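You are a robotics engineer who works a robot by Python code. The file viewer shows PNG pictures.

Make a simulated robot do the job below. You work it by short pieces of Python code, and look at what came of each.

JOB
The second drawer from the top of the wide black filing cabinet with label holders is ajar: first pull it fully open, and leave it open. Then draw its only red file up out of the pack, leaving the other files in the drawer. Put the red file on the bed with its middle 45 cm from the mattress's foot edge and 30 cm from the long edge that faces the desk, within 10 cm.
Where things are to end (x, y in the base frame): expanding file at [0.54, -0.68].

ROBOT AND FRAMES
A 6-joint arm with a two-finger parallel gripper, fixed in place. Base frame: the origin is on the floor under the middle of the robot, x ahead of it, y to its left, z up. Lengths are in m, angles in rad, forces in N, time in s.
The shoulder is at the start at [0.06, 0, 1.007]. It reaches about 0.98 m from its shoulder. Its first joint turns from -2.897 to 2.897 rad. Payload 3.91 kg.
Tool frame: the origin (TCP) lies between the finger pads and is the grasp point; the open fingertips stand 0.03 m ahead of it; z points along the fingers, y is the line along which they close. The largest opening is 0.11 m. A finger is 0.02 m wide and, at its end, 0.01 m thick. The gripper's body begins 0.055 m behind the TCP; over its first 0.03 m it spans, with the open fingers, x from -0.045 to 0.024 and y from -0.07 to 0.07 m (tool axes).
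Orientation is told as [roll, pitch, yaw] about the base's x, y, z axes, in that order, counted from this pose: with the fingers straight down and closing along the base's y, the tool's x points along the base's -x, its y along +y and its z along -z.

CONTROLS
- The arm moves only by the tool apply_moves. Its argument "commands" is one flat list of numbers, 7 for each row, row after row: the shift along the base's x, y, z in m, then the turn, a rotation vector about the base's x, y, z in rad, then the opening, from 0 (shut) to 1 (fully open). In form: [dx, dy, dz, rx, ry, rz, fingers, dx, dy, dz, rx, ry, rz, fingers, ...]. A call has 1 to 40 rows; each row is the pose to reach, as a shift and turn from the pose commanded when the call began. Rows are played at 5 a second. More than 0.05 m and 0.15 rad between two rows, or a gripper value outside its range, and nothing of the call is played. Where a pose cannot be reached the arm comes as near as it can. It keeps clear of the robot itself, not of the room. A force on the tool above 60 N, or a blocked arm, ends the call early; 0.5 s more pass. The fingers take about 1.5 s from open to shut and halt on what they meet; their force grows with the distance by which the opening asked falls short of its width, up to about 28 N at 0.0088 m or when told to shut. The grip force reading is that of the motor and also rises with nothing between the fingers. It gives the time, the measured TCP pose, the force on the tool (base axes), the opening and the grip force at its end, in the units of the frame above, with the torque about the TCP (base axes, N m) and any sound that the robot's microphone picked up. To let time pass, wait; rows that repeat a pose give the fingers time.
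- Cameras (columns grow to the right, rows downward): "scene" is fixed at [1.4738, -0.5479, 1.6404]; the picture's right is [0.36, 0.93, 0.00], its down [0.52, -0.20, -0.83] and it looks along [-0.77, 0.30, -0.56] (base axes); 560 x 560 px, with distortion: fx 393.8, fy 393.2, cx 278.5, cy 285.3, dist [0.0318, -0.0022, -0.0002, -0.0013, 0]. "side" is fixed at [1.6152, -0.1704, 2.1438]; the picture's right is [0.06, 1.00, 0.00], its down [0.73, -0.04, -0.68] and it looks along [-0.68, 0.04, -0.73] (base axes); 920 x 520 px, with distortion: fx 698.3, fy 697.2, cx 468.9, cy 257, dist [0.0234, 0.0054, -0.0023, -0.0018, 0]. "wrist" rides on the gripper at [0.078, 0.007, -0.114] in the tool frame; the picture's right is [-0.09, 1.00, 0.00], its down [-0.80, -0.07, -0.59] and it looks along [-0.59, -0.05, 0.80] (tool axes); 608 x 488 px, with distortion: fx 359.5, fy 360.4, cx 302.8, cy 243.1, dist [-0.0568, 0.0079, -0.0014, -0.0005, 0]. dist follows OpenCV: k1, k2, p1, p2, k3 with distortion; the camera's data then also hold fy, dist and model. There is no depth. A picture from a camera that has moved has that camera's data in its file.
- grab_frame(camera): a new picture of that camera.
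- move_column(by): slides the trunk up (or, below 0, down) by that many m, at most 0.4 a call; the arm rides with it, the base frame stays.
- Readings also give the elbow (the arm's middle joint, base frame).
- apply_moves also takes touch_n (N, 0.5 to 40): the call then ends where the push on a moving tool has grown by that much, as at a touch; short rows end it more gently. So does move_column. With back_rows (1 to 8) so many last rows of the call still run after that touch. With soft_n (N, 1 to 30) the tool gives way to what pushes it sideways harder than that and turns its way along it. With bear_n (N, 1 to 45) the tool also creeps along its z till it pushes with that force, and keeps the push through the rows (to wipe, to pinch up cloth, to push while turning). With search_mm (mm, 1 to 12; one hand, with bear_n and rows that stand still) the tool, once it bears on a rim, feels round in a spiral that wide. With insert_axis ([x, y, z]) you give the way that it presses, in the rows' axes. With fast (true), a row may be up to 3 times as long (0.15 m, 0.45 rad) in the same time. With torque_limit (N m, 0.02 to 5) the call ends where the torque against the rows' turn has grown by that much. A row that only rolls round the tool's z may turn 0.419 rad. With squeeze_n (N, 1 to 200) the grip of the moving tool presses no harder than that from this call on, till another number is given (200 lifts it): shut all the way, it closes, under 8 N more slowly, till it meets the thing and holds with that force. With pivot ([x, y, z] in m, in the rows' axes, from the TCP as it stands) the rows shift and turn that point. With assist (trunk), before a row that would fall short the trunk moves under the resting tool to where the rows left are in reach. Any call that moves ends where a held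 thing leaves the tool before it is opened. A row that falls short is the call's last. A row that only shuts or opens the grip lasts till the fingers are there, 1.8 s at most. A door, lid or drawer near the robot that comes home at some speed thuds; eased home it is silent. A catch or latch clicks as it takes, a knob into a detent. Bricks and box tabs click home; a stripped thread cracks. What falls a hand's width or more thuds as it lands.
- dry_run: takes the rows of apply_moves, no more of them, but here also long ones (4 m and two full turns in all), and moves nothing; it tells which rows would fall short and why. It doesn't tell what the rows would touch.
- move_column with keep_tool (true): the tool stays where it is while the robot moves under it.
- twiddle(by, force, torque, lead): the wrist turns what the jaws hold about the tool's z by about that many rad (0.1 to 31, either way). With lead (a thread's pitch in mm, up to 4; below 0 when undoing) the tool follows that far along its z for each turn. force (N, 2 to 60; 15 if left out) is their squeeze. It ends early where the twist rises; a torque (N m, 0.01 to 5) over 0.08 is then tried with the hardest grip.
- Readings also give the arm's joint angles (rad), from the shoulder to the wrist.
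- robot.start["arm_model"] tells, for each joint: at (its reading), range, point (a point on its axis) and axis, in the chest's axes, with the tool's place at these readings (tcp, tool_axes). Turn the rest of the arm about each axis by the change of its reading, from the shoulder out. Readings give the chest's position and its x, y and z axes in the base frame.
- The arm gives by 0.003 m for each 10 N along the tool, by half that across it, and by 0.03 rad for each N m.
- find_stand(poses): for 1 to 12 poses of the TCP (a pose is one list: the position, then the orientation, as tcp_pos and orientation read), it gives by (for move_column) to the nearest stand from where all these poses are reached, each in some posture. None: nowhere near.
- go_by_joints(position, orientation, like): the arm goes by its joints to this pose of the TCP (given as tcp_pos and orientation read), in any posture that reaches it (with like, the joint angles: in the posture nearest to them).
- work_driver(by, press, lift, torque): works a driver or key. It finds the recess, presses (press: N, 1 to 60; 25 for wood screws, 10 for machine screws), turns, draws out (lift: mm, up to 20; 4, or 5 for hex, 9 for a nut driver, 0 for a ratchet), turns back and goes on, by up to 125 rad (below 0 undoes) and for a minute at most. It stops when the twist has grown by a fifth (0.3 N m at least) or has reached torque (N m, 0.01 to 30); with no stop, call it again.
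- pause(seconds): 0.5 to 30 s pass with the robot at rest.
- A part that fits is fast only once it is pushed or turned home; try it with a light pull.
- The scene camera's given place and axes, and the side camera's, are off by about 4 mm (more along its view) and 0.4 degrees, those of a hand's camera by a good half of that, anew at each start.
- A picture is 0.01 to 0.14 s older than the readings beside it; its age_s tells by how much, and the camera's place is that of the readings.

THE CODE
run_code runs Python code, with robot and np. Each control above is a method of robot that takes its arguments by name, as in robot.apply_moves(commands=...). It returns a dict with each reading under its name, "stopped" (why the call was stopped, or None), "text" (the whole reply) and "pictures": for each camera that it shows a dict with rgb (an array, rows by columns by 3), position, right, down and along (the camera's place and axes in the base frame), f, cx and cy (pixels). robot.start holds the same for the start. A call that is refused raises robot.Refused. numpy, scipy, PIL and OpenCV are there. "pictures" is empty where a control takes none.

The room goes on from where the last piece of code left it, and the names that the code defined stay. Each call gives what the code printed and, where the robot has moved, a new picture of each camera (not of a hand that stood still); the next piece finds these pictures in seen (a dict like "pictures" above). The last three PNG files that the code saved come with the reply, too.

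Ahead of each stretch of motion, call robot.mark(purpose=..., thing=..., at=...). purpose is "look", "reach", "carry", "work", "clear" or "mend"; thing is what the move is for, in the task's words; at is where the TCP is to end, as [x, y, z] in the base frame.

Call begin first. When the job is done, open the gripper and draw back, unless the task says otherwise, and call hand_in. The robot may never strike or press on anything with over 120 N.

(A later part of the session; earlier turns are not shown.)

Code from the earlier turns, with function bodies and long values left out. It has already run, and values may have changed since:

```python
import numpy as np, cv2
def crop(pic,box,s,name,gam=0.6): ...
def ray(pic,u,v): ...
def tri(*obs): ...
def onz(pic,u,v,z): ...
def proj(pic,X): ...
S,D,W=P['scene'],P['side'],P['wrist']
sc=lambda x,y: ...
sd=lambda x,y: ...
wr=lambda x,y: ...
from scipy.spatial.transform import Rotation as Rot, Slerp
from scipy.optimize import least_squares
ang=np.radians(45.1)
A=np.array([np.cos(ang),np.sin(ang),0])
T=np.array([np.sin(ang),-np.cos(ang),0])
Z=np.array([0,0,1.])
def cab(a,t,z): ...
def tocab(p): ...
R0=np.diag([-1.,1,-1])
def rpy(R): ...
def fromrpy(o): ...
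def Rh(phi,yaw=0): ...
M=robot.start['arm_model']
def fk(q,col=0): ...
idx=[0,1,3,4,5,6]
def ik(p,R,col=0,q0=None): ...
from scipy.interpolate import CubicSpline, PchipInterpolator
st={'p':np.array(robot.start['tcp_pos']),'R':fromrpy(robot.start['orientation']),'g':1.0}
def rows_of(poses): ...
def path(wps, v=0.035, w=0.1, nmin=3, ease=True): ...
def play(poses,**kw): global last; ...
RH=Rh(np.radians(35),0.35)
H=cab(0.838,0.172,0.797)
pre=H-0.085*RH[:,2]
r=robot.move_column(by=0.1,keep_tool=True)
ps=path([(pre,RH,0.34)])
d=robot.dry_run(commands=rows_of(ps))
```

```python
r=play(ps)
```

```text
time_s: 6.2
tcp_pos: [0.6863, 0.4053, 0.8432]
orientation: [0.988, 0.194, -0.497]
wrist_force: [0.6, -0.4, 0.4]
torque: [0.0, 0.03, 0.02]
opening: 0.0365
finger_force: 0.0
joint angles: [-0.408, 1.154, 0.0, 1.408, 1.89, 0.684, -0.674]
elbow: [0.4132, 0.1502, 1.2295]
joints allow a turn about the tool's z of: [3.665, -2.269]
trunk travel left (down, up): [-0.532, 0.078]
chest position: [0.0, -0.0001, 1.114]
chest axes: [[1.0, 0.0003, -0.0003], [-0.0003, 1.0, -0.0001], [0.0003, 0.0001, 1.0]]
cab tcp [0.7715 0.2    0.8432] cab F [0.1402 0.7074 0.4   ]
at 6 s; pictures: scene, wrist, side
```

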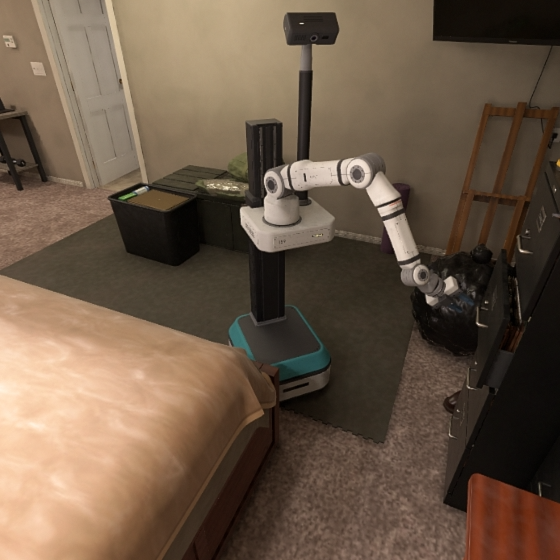

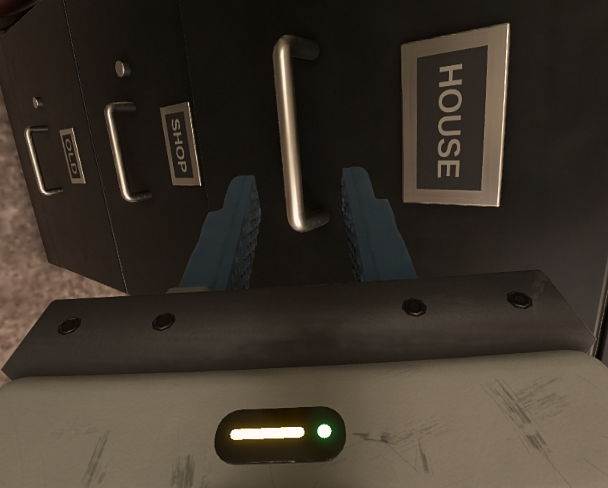

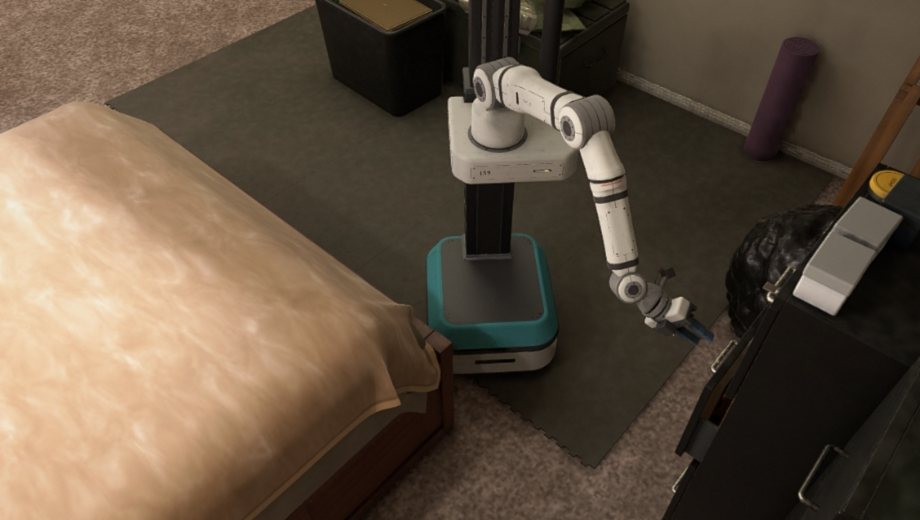

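```python
W1=seen['wrist'];S1=seen['scene'];D1=seen['side']
def tc(*o):
    x,e=tri(*o);return tocab(x),e
print('far corner',tc((W1,281,41),(W,370+490/12-.5,235+325/12-.5)), tc((W1,281,41),(D,700+655/20-.5,330+215/20-.5)),tc((W1,281,41),(S,465+265/20-.5,290+350/20-.5)))
print('near corner',tc((W1,297,227),(D,700+240/20-.5,330+785/20-.5)),tc((W1,297,227),(S,465+245/20-.5,290+690/20-.5)))
print('far foot',tc((W1,314,49),(W,370+645/12-.5,235+465/12-.5)),tc((W1,314,49),(S,465+460/20-.5,290+395/20-.5)))
print('near foot',tc((W1,325,217),(S,465+460/20-.5,290+740/20-.5)))
print('shop label',tc((W1,188,102),wr(563,545)),tc((W1,201,186),wr(464,628)),tc((W1,160,107),wr(545,503)),tc((W1,173,186),wr(450,582)))
print('button3',tc((W1,120,68),wr(573,404)))
p=np.array(last['tcp_pos']);R=fromrpy(last['orientation'])
for sy in(-1,1):
    tip=p+R@np.array([0.01,sy*0.01825,0.03]);print(proj(W1,tip),proj(D1,tip),proj(S1,tip))
crop(D1,(640,280,750,390),9,'a.png')
crop(W1,(200,20,420,300),4,'b.png')
```

```text
far corner (array([0.8366, 0.1156, 0.789 ]), [0.0, 0.0]) (array([0.8349, 0.1152, 0.7914]), [0.0013, 0.0013]) (array([0.8436, 0.1126, 0.7866]), [0.0029, 0.0029])
near corner (array([0.8365, 0.2199, 0.7903]), [0.0017, 0.0017]) (array([0.8411, 0.2208, 0.7893]), [0.0036, 0.0036])
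far foot (array([0.8652, 0.1166, 0.7913]), [0.0002, 0.0002]) (array([0.8753, 0.1131, 0.787 ]), [0.0025, 0.0025])
near foot (array([0.8736, 0.2215, 0.7895]), [0.0038, 0.0038])
shop label (array([0.9042, 0.1246, 0.6097]), [0.0005, 0.0005]) (array([0.9037, 0.2086, 0.6106]), [0.0005, 0.0005]) (array([0.9018, 0.1238, 0.563 ]), [0.0004, 0.0004]) (array([0.9018, 0.2088, 0.5607]), [0.0002, 0.0002])
button3 (array([0.8949, 0.0749, 0.5053]), [0.001, 0.001])
[[258.0505 171.6344]] [[700.1909 339.5289]] [[459.1725 307.6983]]
[[341.4486 164.8647]] [[711.6009 336.7154]] [[468.1017 302.1776]]
at 6 s; pictures: a.png, b.png
```

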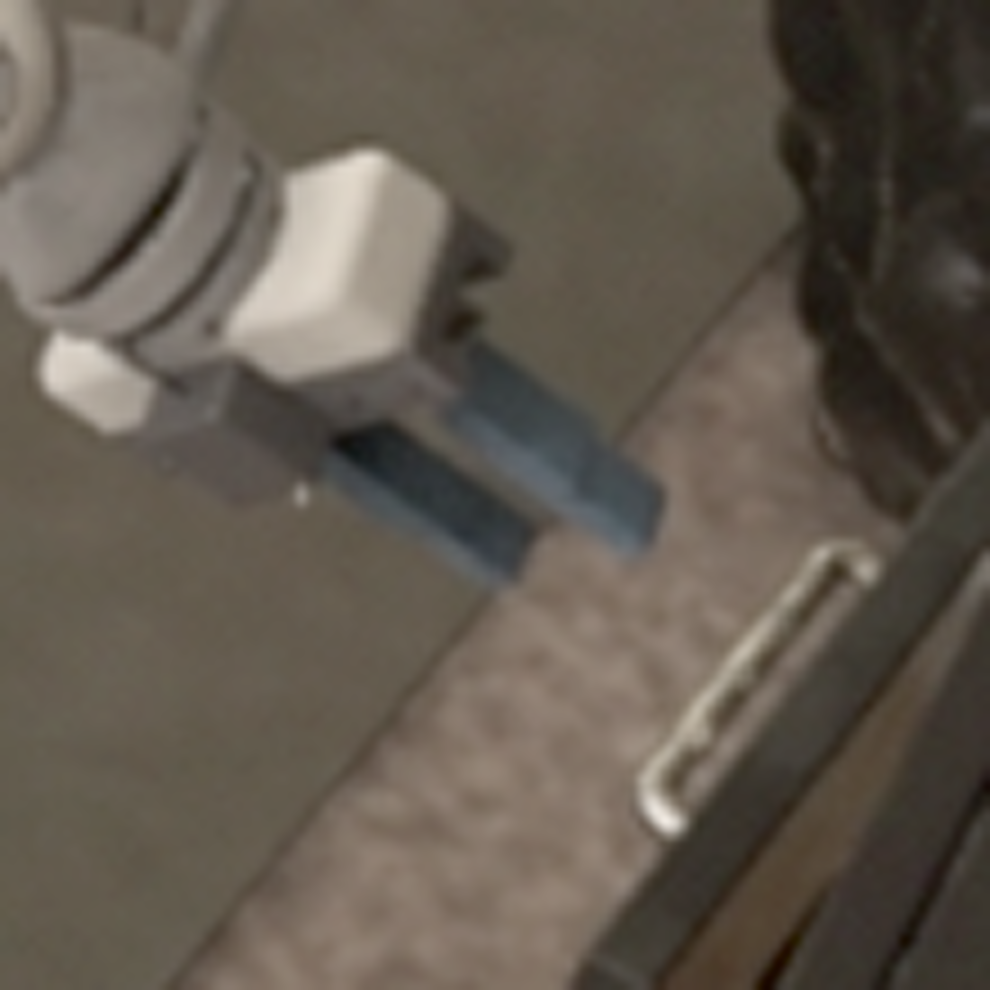

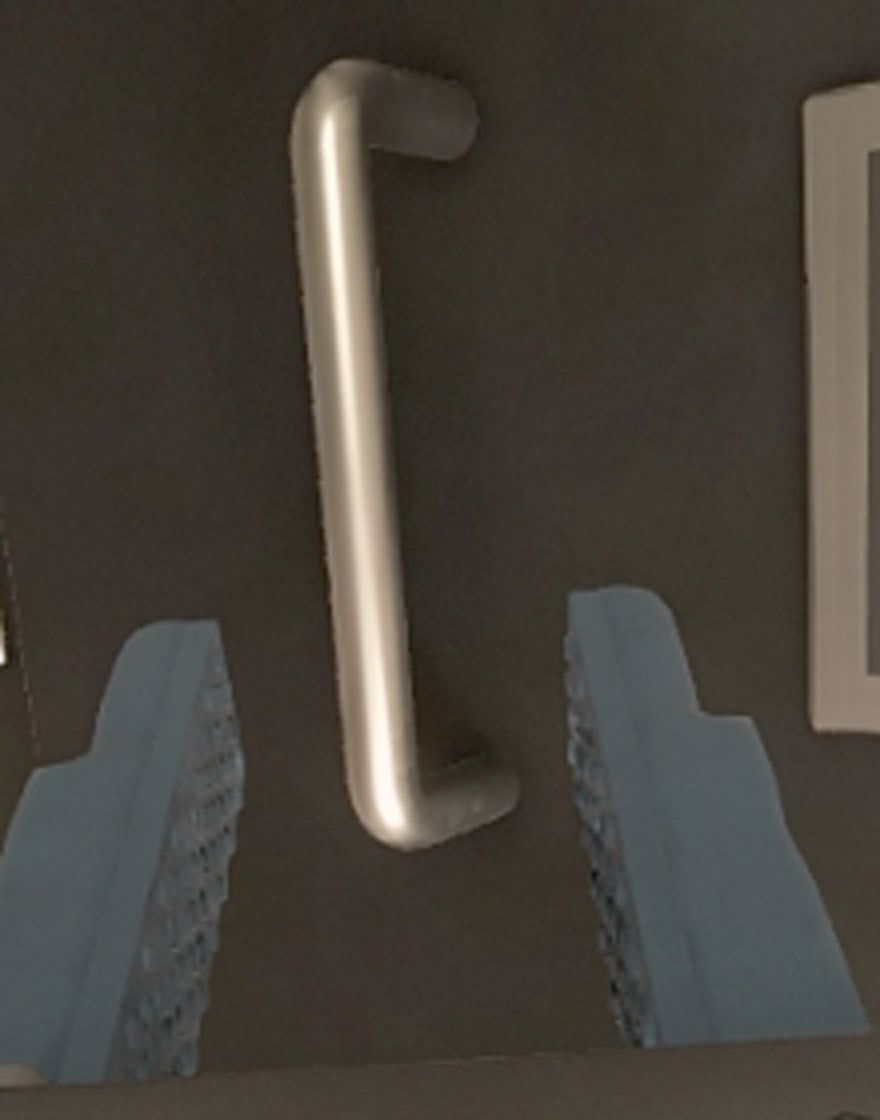

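```python
H=cab(0.835,0.168,0.790)
G=H-0.012*RH[:,2]
robot.mark(purpose='reach',thing='handle of the second drawer of the filing cabinet',at=[float(x) for x in G])
r=play(path([(G-0.035*RH[:,2],RH,0.26),(G,RH,0.26)],v=0.015),touch_n=6)
if not r['stopped']:
    r=play([(G,RH,0.0)])
```

```text
time_s: 9.8
tcp_pos: [0.7045, 0.4629, 0.7958]
orientation: [0.988, 0.195, -0.496]
wrist_force: [-0.1, -1.1, 0.5]
torque: [-0.01, 0.05, -0.04]
opening: 0.0291
finger_force: 0.1
joint angles: [-0.48, 1.326, 0.0, 1.147, 1.852, 0.62, -0.553]
elbow: [0.4132, 0.1817, 1.166]
joints allow a turn about the tool's z of: [3.491, -2.443]
trunk travel left (down, up): [-0.532, 0.078]
chest position: [0.0001, 0.0001, 1.114]
chest axes: [[1.0, 0.0002, -0.0003], [-0.0002, 1.0, -0.0002], [0.0003, 0.0002, 1.0]]
cab tcp [0.8252 0.1723 0.7958] cab F [-0.8498  0.7056  0.5   ]
time_s: 10.6
tcp_pos: [0.7049, 0.4643, 0.7977]
orientation: [0.988, 0.195, -0.496]
wrist_force: [1.3, 1.6, 1.1]
mean force: [0.29, 0.53, 0.1]
torque: [0.02, 0.0, 0.05]
opening: 0.0106
finger_force: 28.2
joint angles: [-0.48, 1.326, 0.0, 1.147, 1.85, 0.62, -0.552]
elbow: [0.4132, 0.1817, 1.166]
joints allow a turn about the tool's z of: [3.491, -2.443]
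trunk travel left (down, up): [-0.532, 0.078]
chest position: [-0.0001, -0.0001, 1.1141]
chest axes: [[1.0, 0.0002, -0.0002], [-0.0002, 1.0, -0.0001], [0.0002, 0.0001, 1.0]]
cab tcp [0.8265 0.1716 0.7977] cab F [ 2.051  -0.2086  1.1   ]
at 11 s; pictures: scene, wrist, side
```

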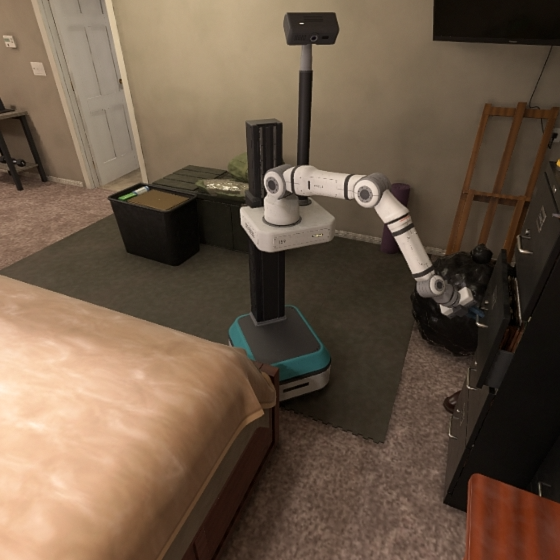

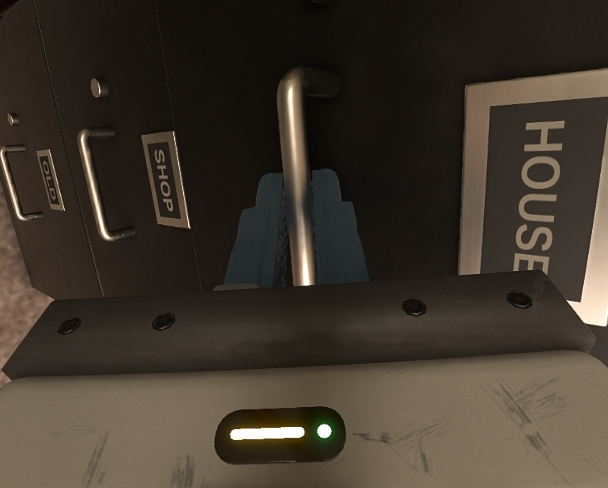

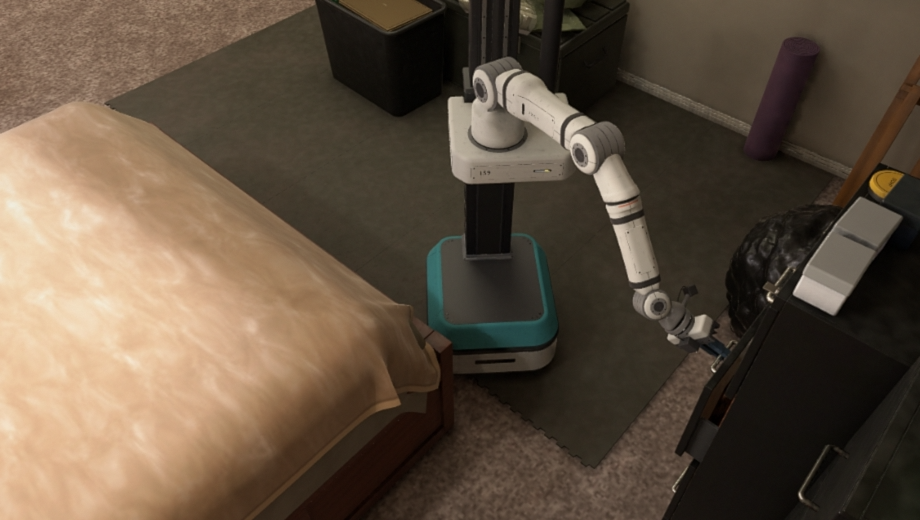

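```python
W2=seen['wrist']
print(robot.dry_run(commands=rows_of([(G-A*d,RH,0) for d in np.arange(0.04,0.57,0.04)]))['text'])
robot.mark(purpose='work',thing='second drawer of the filing cabinet',at=[float(x) for x in G-0.24*A])
r=play(path([(G-0.24*A,RH,0)],v=0.016),soft_n=10)
```

```text
would fall short: row 14 (row 14: joint 3 at its end (1 is at the shoulder); short by 0.011 m and 0.0 rad; the last pose is in reach with the trunk moved by 0.05 m; with assist the robot looks for a place from which the rows are in reach)
time_s: 14.3
tcp_pos: [0.5352, 0.293, 0.7967]
orientation: [0.987, 0.19, -0.499]
wrist_force: [-1.0, 1.8, 0.1]
torque: [0.0, -0.17, -0.06]
opening: 0.0106
finger_force: 27.8
joint angles: [-0.312, 1.068, 0.0, 2.004, 2.22, 0.956, -1.279]
elbow: [0.4112, 0.1149, 1.2656]
joints allow a turn about the tool's z of: [4.189, -1.745]
trunk travel left (down, up): [-0.532, 0.078]
chest position: [-0.0003, -0.0001, 1.1141]
chest axes: [[1.0, 0.0001, 0.0], [-0.0001, 1.0, -0.0001], [0.0, 0.0001, 1.0]]
cab tcp [0.5853 0.1723 0.7967] cab F [ 0.5691 -1.9789  0.1   ]
at 14 s; pictures: scene, wrist, side
```

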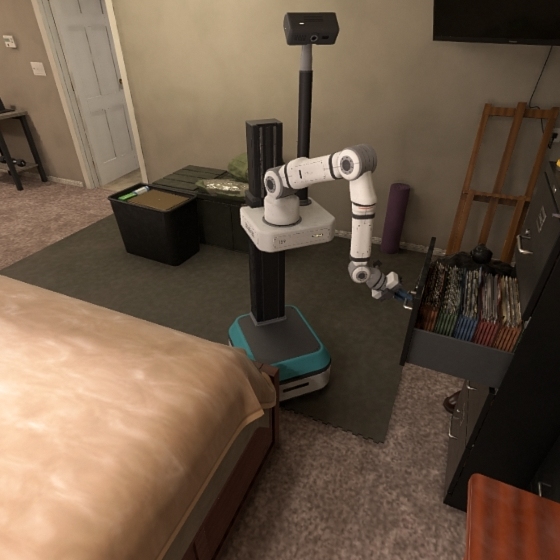

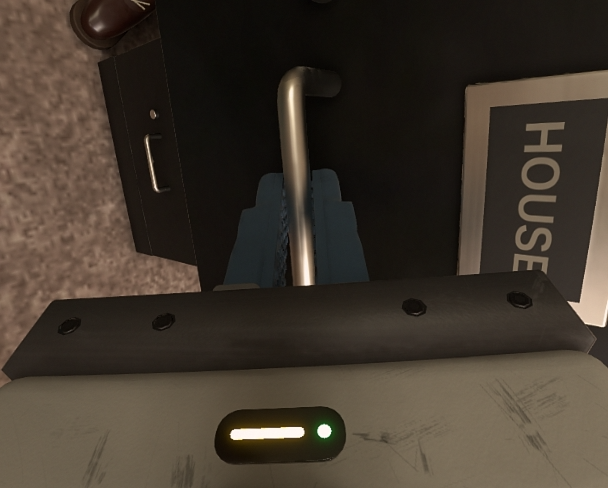

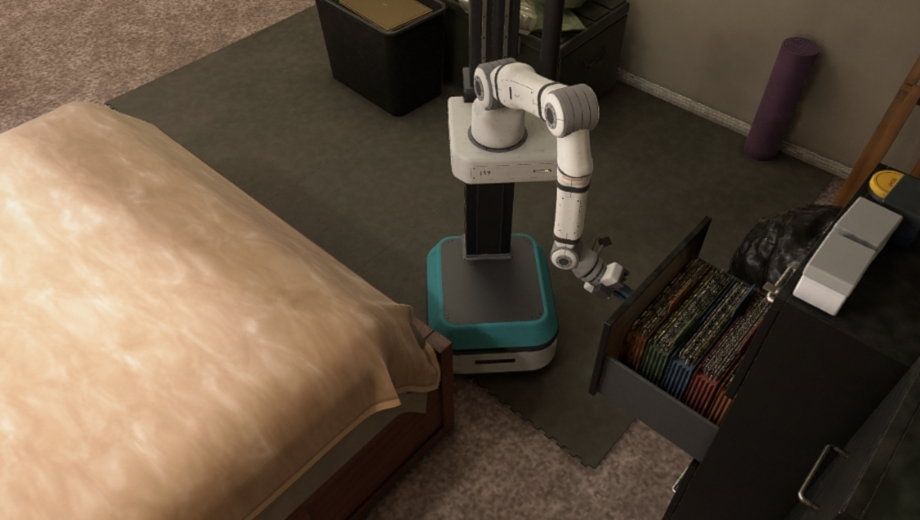

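```python
Sa,Da=seen['scene'],seen['side']
end=st['p']-0.27*A-0.001*T
robot.mark(purpose='work',thing='second drawer of the filing cabinet',at=[float(x) for x in end])
r=play(path([(end,st['R'],0)],v=0.01,ease=False),touch_n=18)
```

```text
time_s: 22.6
tcp_pos: [0.4084, 0.1669, 0.7972]
orientation: [0.996, 0.193, -0.493]
wrist_force: [3.3, 1.3, 0.6]
torque: [0.09, -0.16, -0.06]
opening: 0.0106
finger_force: 27.8
joint angles: [-0.017, 1.084, 0.0, 2.395, 2.121, 1.162, -1.688]
elbow: [0.4328, 0.0069, 1.2629]
joints allow a turn about the tool's z of: [4.538, -1.222]
trunk travel left (down, up): [-0.531, 0.079]
chest position: [0.0001, -0.0001, 1.114]
chest axes: [[1.0, 0.0001, -0.0004], [-0.0001, 1.0, 0.0], [0.0004, 0.0, 1.0]]
stopped in row 20: the force on the tool changed by as much as was asked; the commanded pose now lies on the row's line, as far along as the tool got
cab tcp [0.4065 0.1715 0.7972] cab F [3.2502 1.4199 0.6   ]
at 23 s; pictures: scene, wrist, side
```

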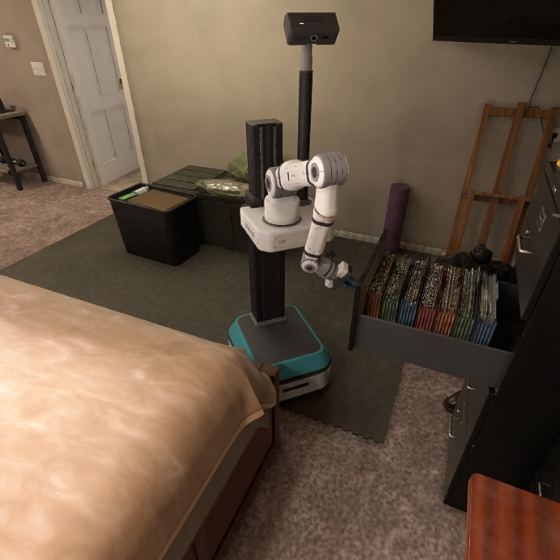

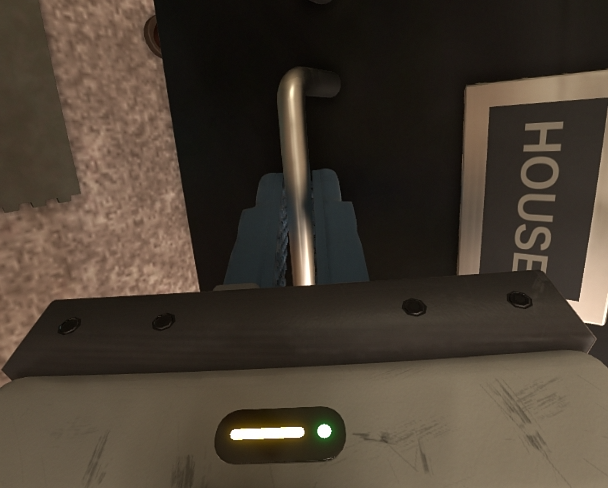

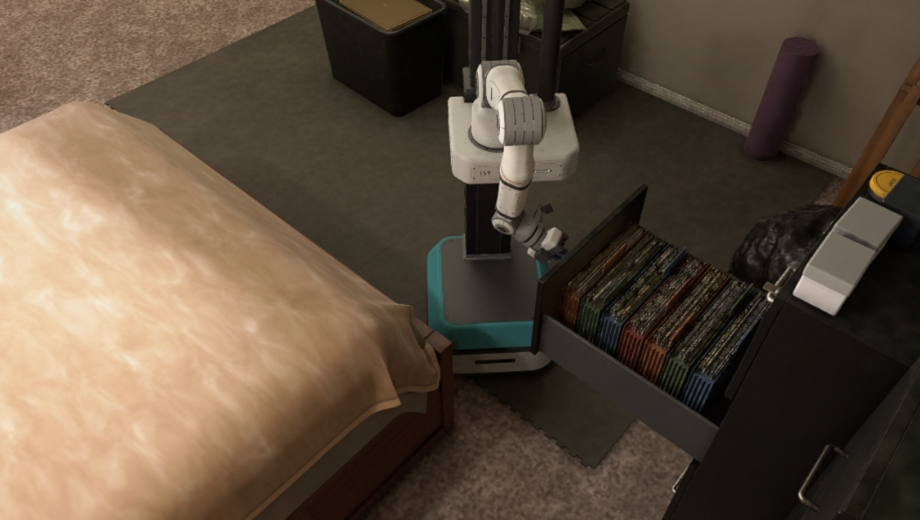

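```python
S2,D2=seen['scene'],seen['side']
def avg(cam,n=6):
    fr=[robot.grab_frame(camera=cam)['pictures'][cam] for _ in range(n)]
    o=dict(fr[-1]);o['rgb']=np.mean([f['rgb'].astype(np.float32) for f in fr],0);return o
S2=avg('scene');D2=avg('side')
crop(S2,(340,220,550,400),6,'a.png',0.55)
crop(D2,(520,175,790,470),4,'b.png',0.55)
crop(D2,(595,240,745,390),8,'c.png',0.65)
```

```text
at 23 s; pictures: a.png, b.png, c.png
```

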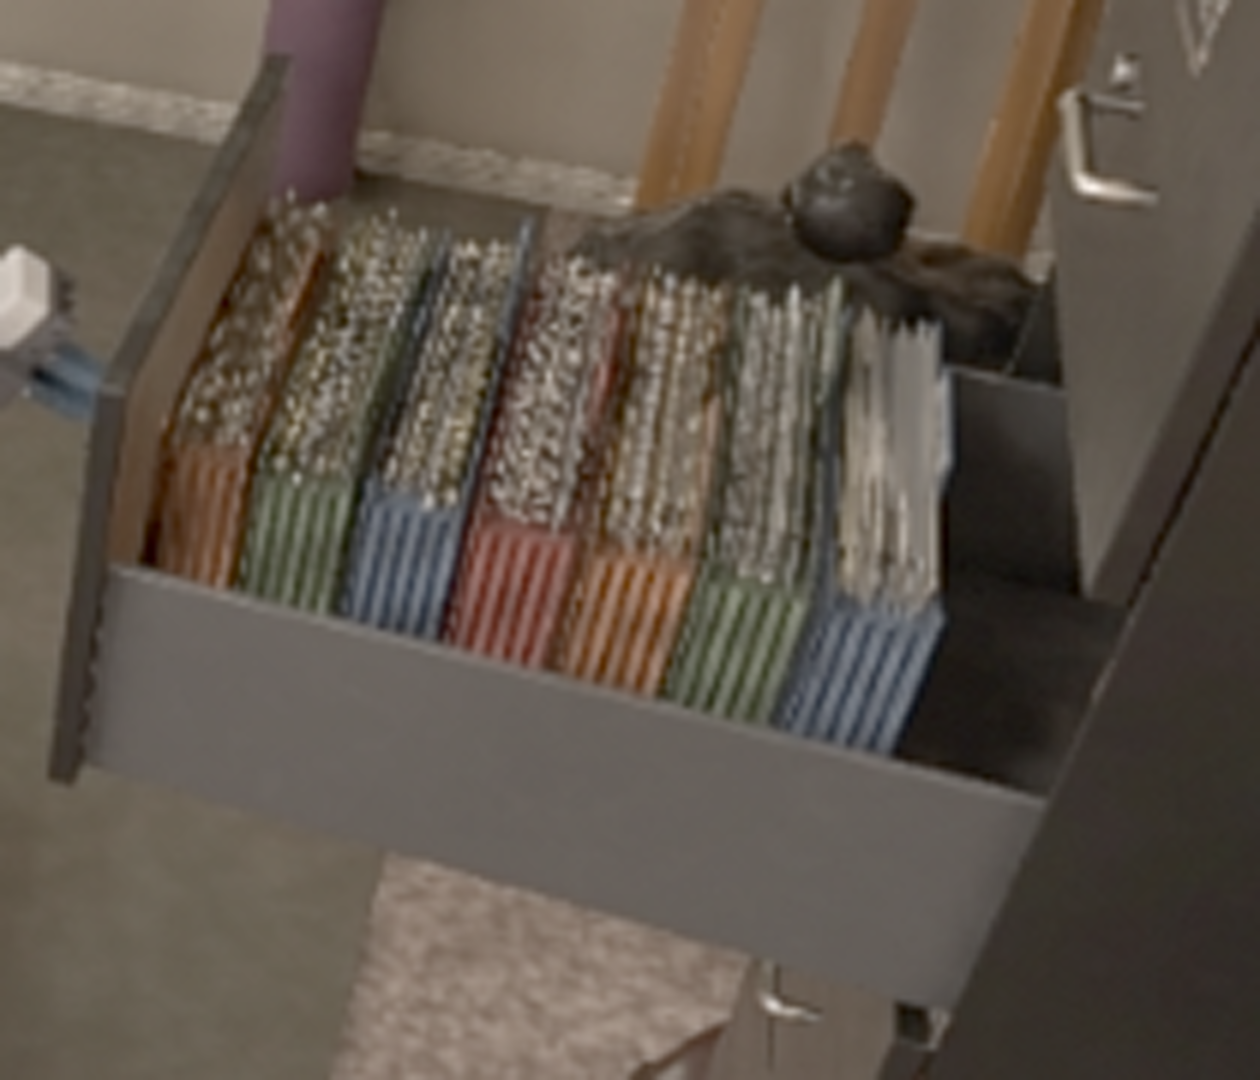

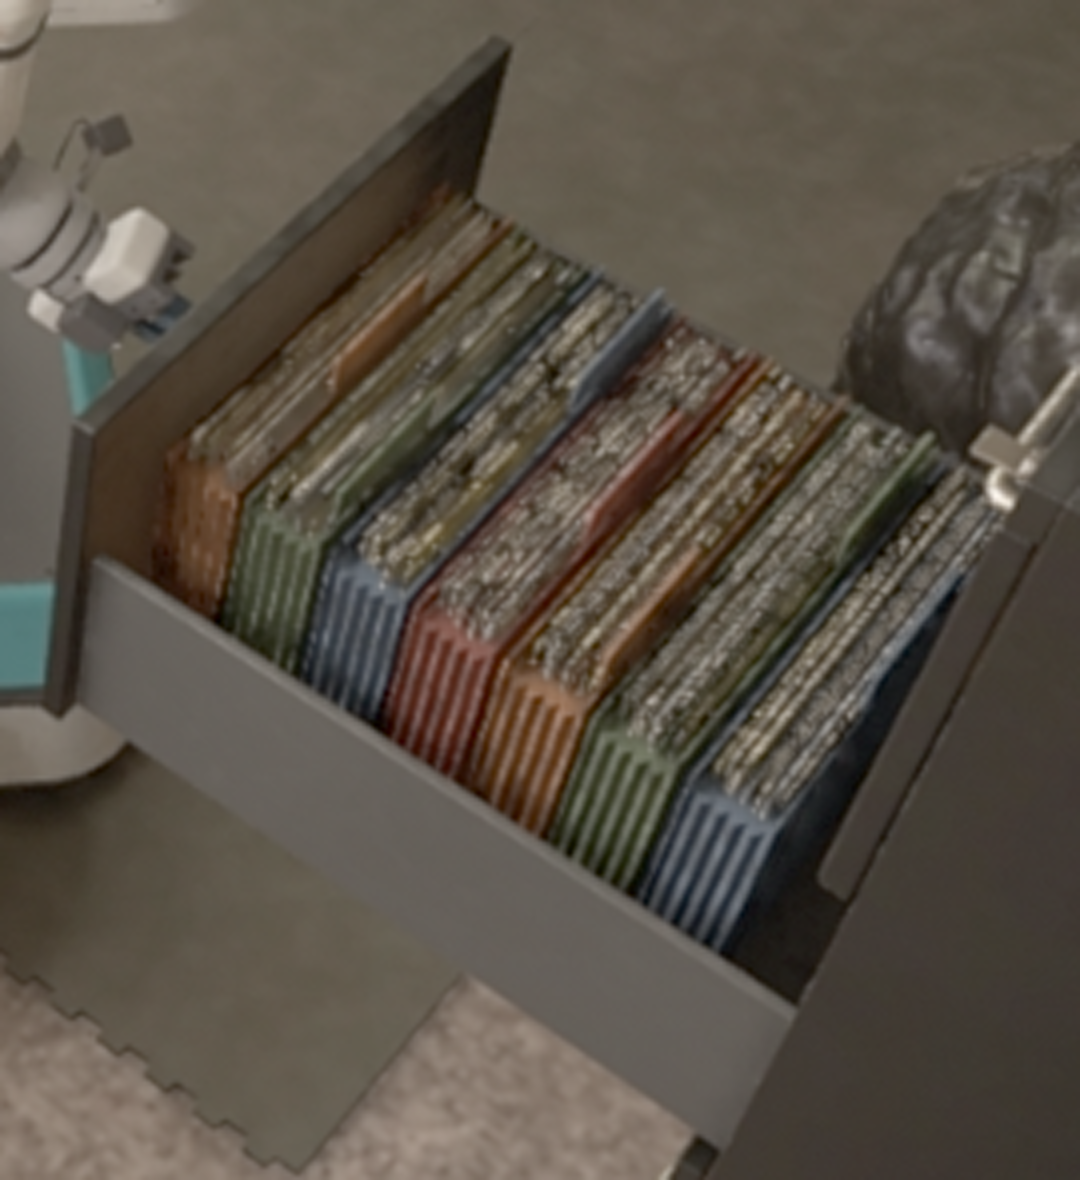

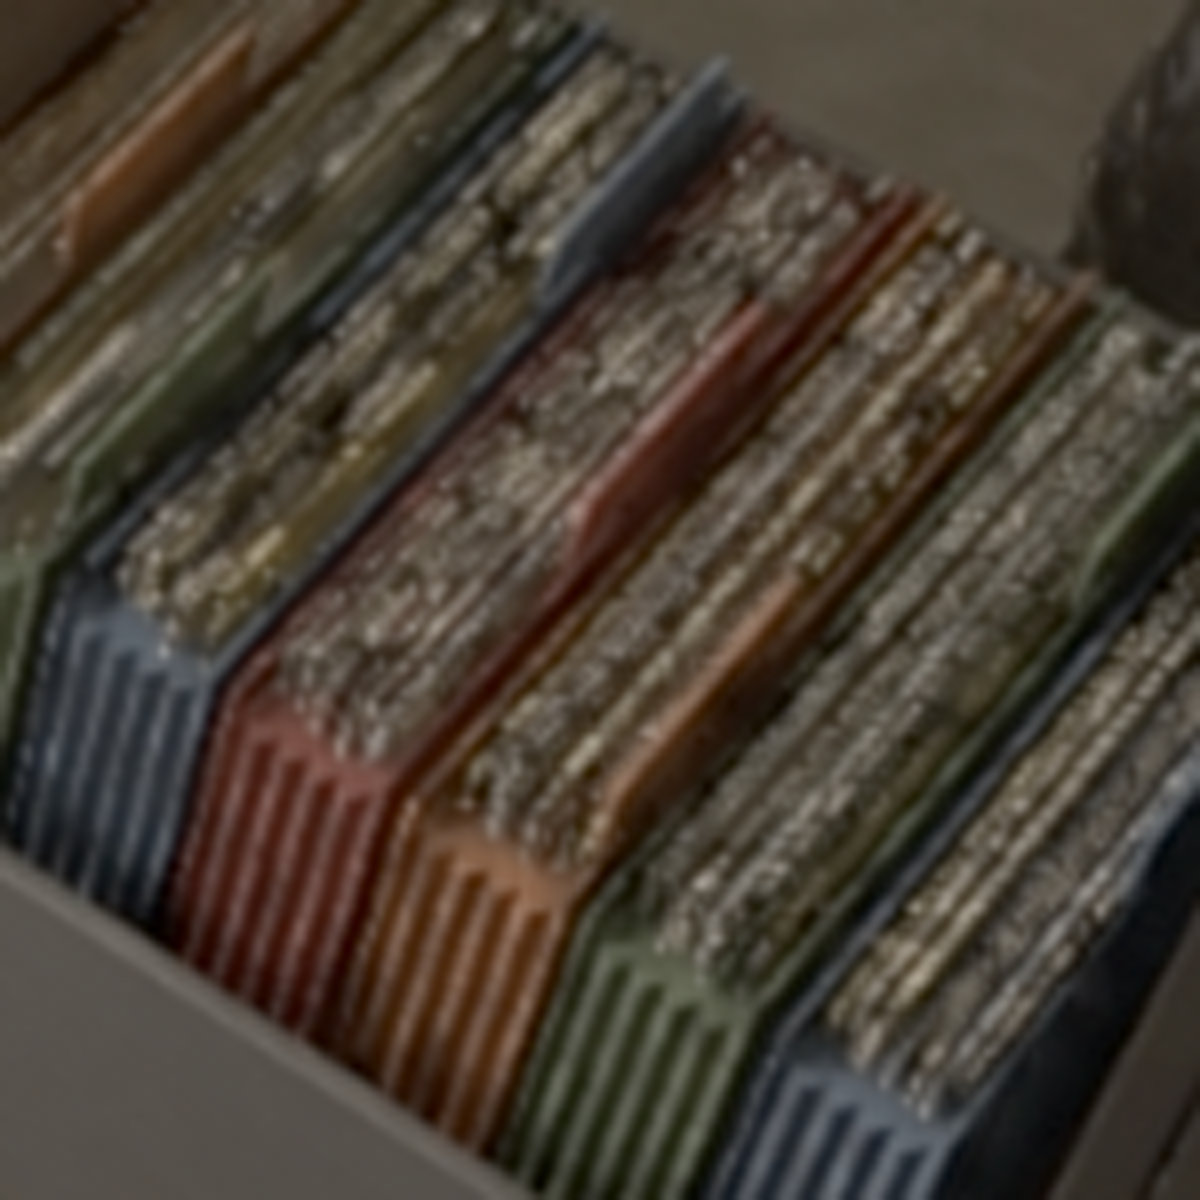

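```python
sa=lambda x,y:(S2,340+(x+.5)/6-.5,220+(y+.5)/6-.5)
db=lambda x,y:(D2,520+(x+.5)/4-.5,175+(y+.5)/4-.5)
dc=lambda x,y:(D2,595+(x+.5)/8-.5,240+(y+.5)/8-.5)
print('red near top back',tc(sa(578,538),dc(392,778)))
print('red near top front',tc(sa(480,520),dc(235,695)))
print('tab far',tc(sa(617,312),dc(755,300)))
print('tab near',tc(sa(598,405),dc(578,512)))
print('blue tab far',tc(sa(528,218),dc(720,62)))
print('green tab far',tc(sa(838,280),db(929,434)))
print('front top far',tc(sa(270,55),db(494,37)),'near',tc(sa(97,388),db(76,420)))
print('front bot near',tc(sa(50,778),db(45,705)))
print('side top near',tc(sa(113,565),db(100,558)),'bot',tc(sa(88,765),db(78,700)))
for z in (0.92,0.93,0.94):print(z,tocab(onz(*dc(755,300),z)),tocab(onz(*dc(578,512),z)))
print(tocab(onz(*dc(910,190),0.905)))
# bed
s3=lambda x,y:(S,(x+.5)/3-.5,250+(y+.5)/3-.5)
d3=lambda x,y:(D,(x+.5)/2-.5,80+(y+.5)/2-.5)
for a_,b_ in [((418,373),(503,492)),((105,527),(260,562)),((165,690),(275,700)),((545,660),(543,742)),((205,740),(305,758))]:
    print('bed',tri(s3(*a_),d3(*b_)))
print(proj(S,[0.54,-0.68,0.65]),proj(D,[0.54,-0.68,0.65]))
crop(S2,(410,250,470,330),14,'a.png',0.6)
```

```text
red near top back (array([0.7008, 0.317 , 0.8828]), [0.0053, 0.0053])
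red near top front (array([0.652 , 0.3206, 0.8819]), [0.0051, 0.0051])
tab far (array([0.6963, 0.1211, 0.9116]), [0.0066, 0.0066])
tab near (array([0.6966, 0.2198, 0.9063]), [0.0056, 0.0056])
blue tab far (array([0.6391, 0.0481, 0.9203]), [0.0029, 0.0029])
green tab far (array([0.8128, 0.0447, 0.917 ]), [0.0038, 0.0038])
front top far (array([ 0.4572, -0.0468,  0.9542]), [0.0039, 0.0039]) near (array([0.4546, 0.3877, 0.9527]), [0.0033, 0.0033])
front bot near (array([0.4571, 0.3903, 0.6797]), [0.0039, 0.0039])
side top near (array([0.4741, 0.3756, 0.8323]), [0.003, 0.003]) bot (array([0.4754, 0.3802, 0.6896]), [0.0052, 0.0052])
0.92 [0.6923 0.1237 0.92  ] [0.6951 0.2271 0.92  ]
0.93 [0.695 0.133 0.93 ] [0.6977 0.2356 0.93  ]
0.94 [0.6977 0.1423 0.94  ] [0.7004 0.2441 0.94  ]
[0.7009 0.0401 0.905 ]
bed (array([ 0.5418, -0.6401,  0.7622]), [0.0051, 0.0051])
bed (array([ 0.6302, -0.9048,  0.7637]), [0.006, 0.006])
bed (array([ 0.8158, -0.8404,  0.7691]), [0.0032, 0.0032])
bed (array([ 0.8337, -0.5729,  0.6732]), [0.0036, 0.0036])
bed (array([ 0.8721, -0.8048,  0.7598]), [0.0077, 0.0077])
[[131.1932 401.4487]] [[246.9419 353.853 ]]
at 23 s; pictures: a.png
```

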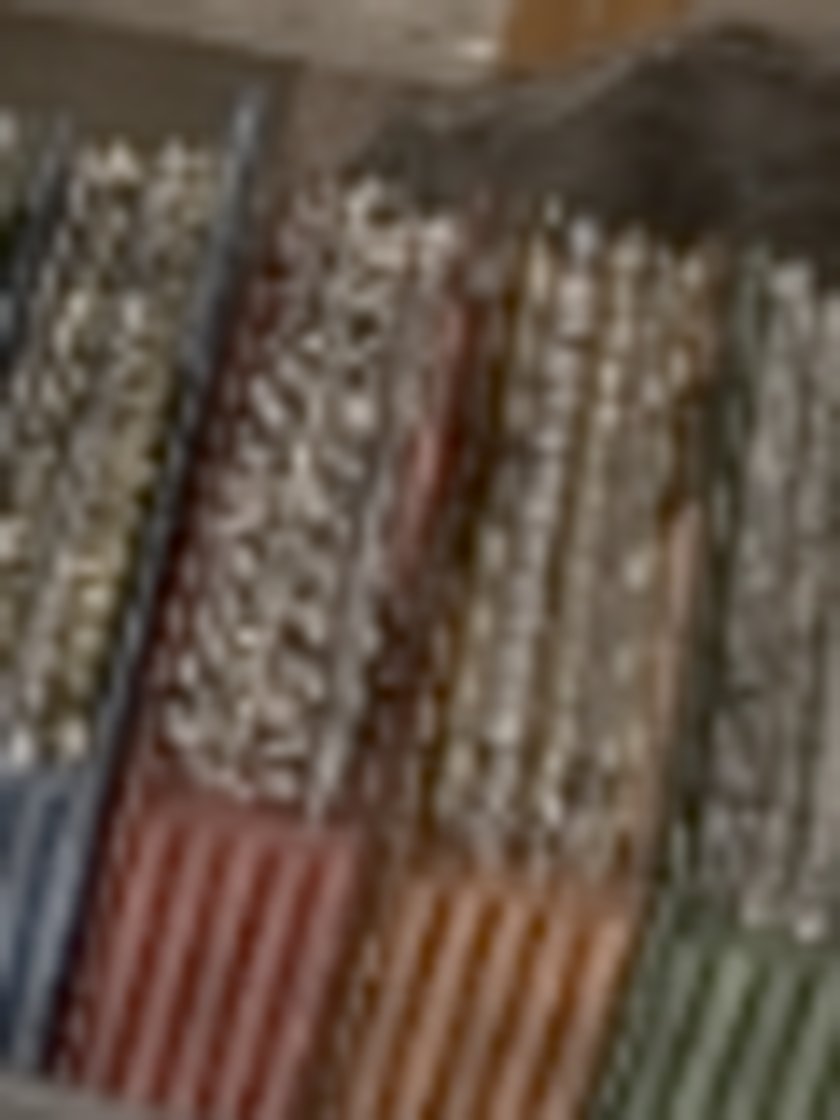

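```python
RV=Rh(np.pi/2)
p0=st['p'].copy()
def hand_pts(g):
    w=g*0.055;pts=[]
    for sy in(-1,1):
        for x in(-.01,.01):
            for z,th in((0.03,0.009),(0.01,0.014),(-0.02,0.018),(-0.055,0.018)):
                pts+= [[x,sy*w,z],[x,sy*(w+th),z]]
        for x in(-.045,.024):
            for z in(-0.055,-0.1): pts.append([x,sy*.07,z])
        pts+=[[0.1,sy*0.025,-0.11],[0.05,sy*0.05,-0.2],[-0.05,sy*0.05,-0.2]]
    return np.array(pts)
def boxd(X,lo,hi): return np.linalg.norm(np.maximum(np.maximum(np.array(lo)-X,X-np.array(hi)),0),axis=1).min()
st['g']=0.27
wps=[(p0-0.03*RH[:,2],RH,0.27),(cab(0.378,0.19,0.90),Rh(np.radians(52),0.28),0.27),(cab(0.425,0.19,1.01),Rh(np.radians(70),0.17),0.27),(cab(0.58,0.178,1.03),Rh(np.radians(85),0.04),0.25),(cab(0.69,0.17,0.985),RV,0.22)]
ps=path(wps,v=0.03,w=0.09)
q=np.array(last['joint angles'])
for p,R,g in ps:
    X=np.array([tocab(p+R@x) for x in hand_pts(g)])
    q,e,ok=ik(p,R,0.098,q)
    print(tocab(p),round(boxd(X,(0.446,-0.06,0.67),(0.468,0.39,0.955)),3),round(boxd(X,(0.411,0.11,0.785),(0.422,0.225,0.797)),3),np.round(q,2),ok)
print(robot.dry_run(commands=rows_of(ps))['text'])
```

```text
[0.3965 0.1757 0.8021] 0.01 0.005 [ 0.02  1.04  0.    2.43  2.08  1.14 -1.67] True
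[0.3832 0.182  0.8146] 0.023 0.011 [ 0.06  1.    0.    2.46  2.04  1.11 -1.67] True
[0.3805 0.1858 0.8362] 0.026 0.018 [ 0.05  0.88  0.    2.5   2.04  1.   -1.57] True
[0.3788 0.1885 0.8617] 0.028 0.037 [ 0.02  0.75  0.    2.53  2.02  0.88 -1.45] True
[0.3781 0.1898 0.8884] 0.029 0.06 [-0.01  0.62  0.    2.54  1.95  0.75 -1.27] True
[0.3793 0.19   0.9157] 0.029 0.086 [-0.05  0.49  0.    2.54  1.83  0.63 -1.05] True
[0.3871 0.19   0.9481] 0.022 0.115 [-0.11  0.36  0.    2.51  1.6   0.52 -0.71] True
[0.4001 0.19   0.9797] 0.013 0.145 [-0.17  0.27  0.    2.45  1.25  0.47 -0.26] True
[0.4157 0.19   1.0031] 0.025 0.168 [-0.23  0.22  0.    2.37  0.9   0.47  0.17] True
[0.4326 0.1899 1.0128] 0.029 0.179 [-0.28  0.23  0.    2.3   0.67  0.49  0.46] True
[0.4563 0.1885 1.0186] 0.028 0.186 [-0.34  0.26  0.    2.22  0.5   0.53  0.68] True
[0.4857 0.1862 1.0234] 0.033 0.197 [-0.39  0.31  0.    2.11  0.36  0.58  0.87] True
[0.5181 0.1833 1.027 ] 0.05 0.211 [-0.44  0.37  0.    1.99  0.24  0.65  1.03] True
[0.5505 0.1804 1.0292] 0.076 0.227 [-0.48  0.44  0.    1.87  0.15  0.73  1.15] True
[0.5804 0.178  1.03  ] 0.102 0.244 [-0.52  0.51  0.    1.74  0.08  0.82  1.24] True
[0.6077 0.1759 1.0264] 0.126 0.258 [-0.54  0.58  0.    1.63  0.06  0.88  1.29] True
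[0.6347 0.174  1.0169] 0.147 0.269 [-0.56  0.65  0.    1.52  0.04  0.93  1.32] True
[0.6613 0.172  1.0031] 0.158 0.28 [-0.58  0.74  0.    1.41  0.02  0.98  1.35] True
[0.6809 0.1706 0.991 ] 0.169 0.289 [-0.59  0.8   0.    1.31  0.01  1.02  1.37] True
[0.69  0.17  0.985] 0.174 0.293 [-0.59  0.84  0.    1.27  0.    1.04  1.38] True
every row is in reach
at 23 s; pictures: scene, wrist, side
```

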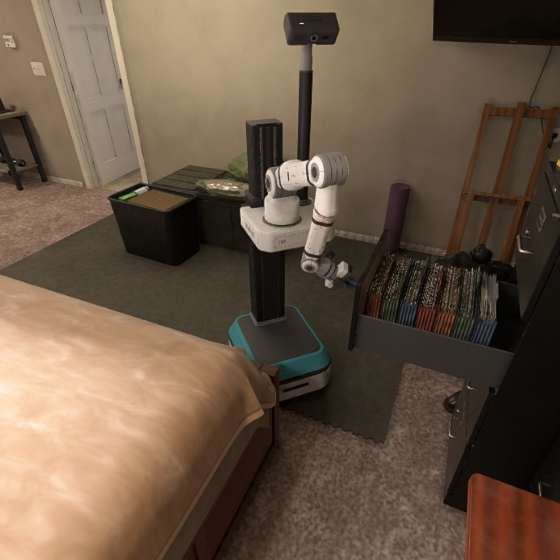

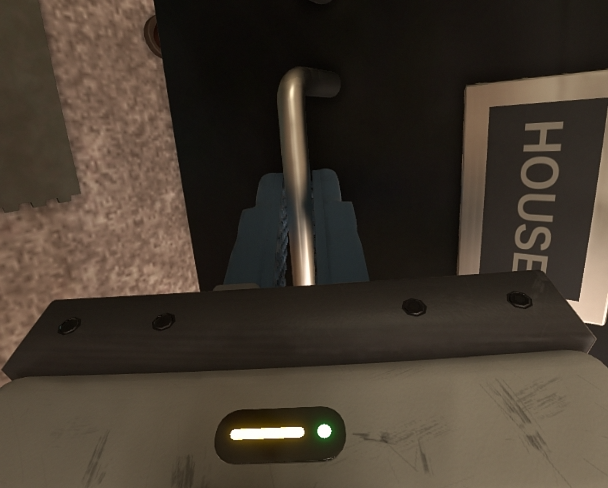

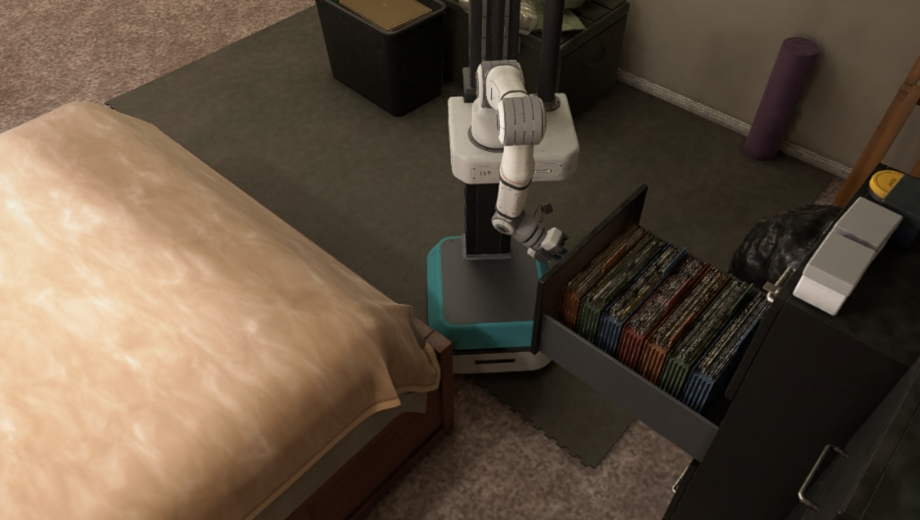

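```python
wps=[(p0-0.04*RH[:,2],RH,0.27),(cab(0.37,0.205,0.90),Rh(np.radians(50),0.29),0.27),(cab(0.41,0.2,1.02),Rh(np.radians(68),0.18),0.27),(cab(0.58,0.18,1.035),Rh(np.radians(85),0.04),0.27),(cab(0.69,0.17,0.985),RV,0.2)]
ps=path(wps,v=0.03,w=0.09)
dr=robot.dry_run(commands=rows_of(ps))['text'];print(dr)
if dr=='every row is in reach':
    robot.mark(purpose='clear',thing='handle of the second drawer',at=[float(x) for x in wps[0][0]])
    r=play([(st['p'],st['R'],0.27)])
    robot.mark(purpose='reach',thing='red file',at=[float(x) for x in cab(0.69,0.17,0.92)])
    r=play(ps)
```

```text
every row is in reach
time_s: 23.4
tcp_pos: [0.4061, 0.1658, 0.7969]
orientation: [0.987, 0.196, -0.493]
wrist_force: [-0.7, 0.8, -0.7]
mean force: [1.09, 0.76, -0.09]
torque: [0.01, 0.0, -0.01]
opening: 0.0299
finger_force: 0.0
joint angles: [-0.016, 1.079, 0.0, 2.396, 2.115, 1.15, -1.676]
elbow: [0.4301, 0.006, 1.2611]
joints allow a turn about the tool's z of: [4.538, -1.222]
trunk travel left (down, up): [-0.531, 0.079]
chest position: [-0.0001, -0.0002, 1.114]
chest axes: [[1.0, 0.0001, -0.0002], [-0.0001, 1.0, 0.0], [0.0002, 0.0, 1.0]]
cab tcp [0.4041 0.1706 0.7969] cab F [ 0.0726 -1.0605 -0.7   ]
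time_s: 28.3
tcp_pos: [0.6063, 0.3683, 0.9833]
orientation: [-0.009, 0.001, -0.787]
wrist_force: [-0.4, 0.5, 0.2]
torque: [-0.03, -0.01, -0.03]
opening: 0.0209
finger_force: 0.1
joint angles: [-0.593, 0.848, 0.0, 1.276, 0.0, 1.025, 1.381]
elbow: [0.3287, 0.1811, 1.3427]
joints allow a turn about the tool's z of: [1.571, -4.363]
trunk travel left (down, up): [-0.531, 0.079]
chest position: [-0.0001, -0.0002, 1.114]
chest axes: [[1.0, 0.0, -0.0002], [0.0, 1.0, 0.0], [0.0002, 0.0, 1.0]]
cab tcp [0.6889 0.1695 0.9833] cab F [ 0.0718 -0.6363  0.2   ]
at 28 s; pictures: scene, wrist, side
```

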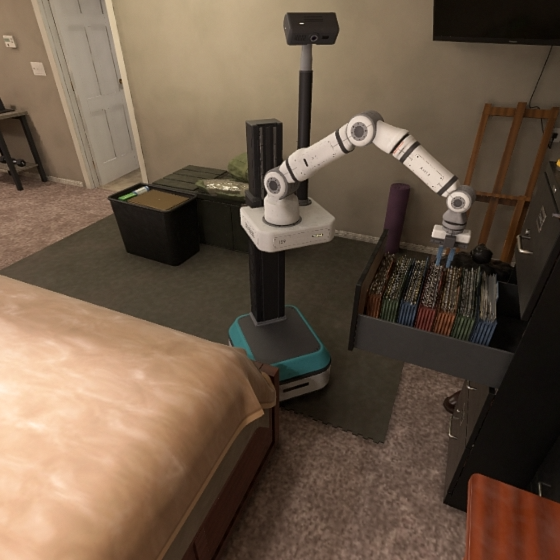

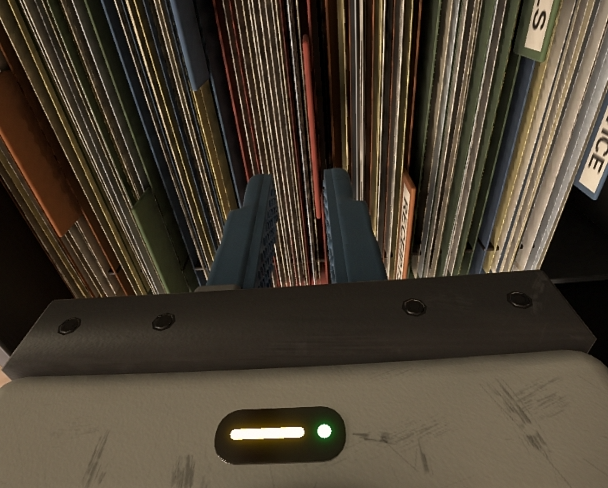

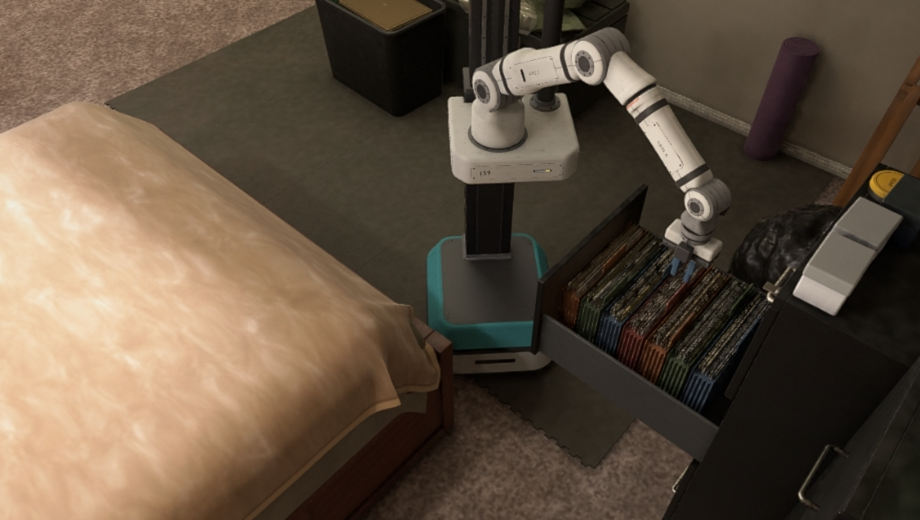

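```python
W3=avg('wrist',4);D3=avg('side',4);S3=avg('scene',4)
print('tab far',tc((W3,305,37),dc(755,300)),'near',tc((W3,318,218),dc(578,512)))
print('orange tab far',tc((W3,414,183),dc(792,578)))
print('blue tab near',tc((W3,193,90),dc(548,255)))
print('green tab far',tc((W3,132,203),dc(258,280)))
print('or1 tab',tc((W3,61,236),dc(70,208)))
print('green2 tab near',tc((W3,543,60),dc(1087,560)))
crop(W3,(180,0,450,290),4,'a.png',0.6)
crop(W3,(430,0,608,290),4,'b.png',0.6)
crop(W3,(0,0,230,300),4,'c.png',0.6)
```

```text
tab far (array([0.6922, 0.1146, 0.9108]), [0.0024, 0.0024]) near (array([0.6926, 0.216 , 0.9069]), [0.001, 0.001])
orange tab far (array([0.7505, 0.1966, 0.9071]), [0.0016, 0.0016])
blue tab near (array([0.6337, 0.1335, 0.9038]), [0.0005, 0.0005])
green tab far (array([0.5745, 0.1973, 0.9014]), [0.0011, 0.0011])
or1 tab (array([0.5186, 0.2147, 0.9065]), [0.0011, 0.0011])
green2 tab near (array([0.8092, 0.1344, 0.9066]), [0.0022, 0.0022])
at 28 s; pictures: a.png, b.png, c.png
```

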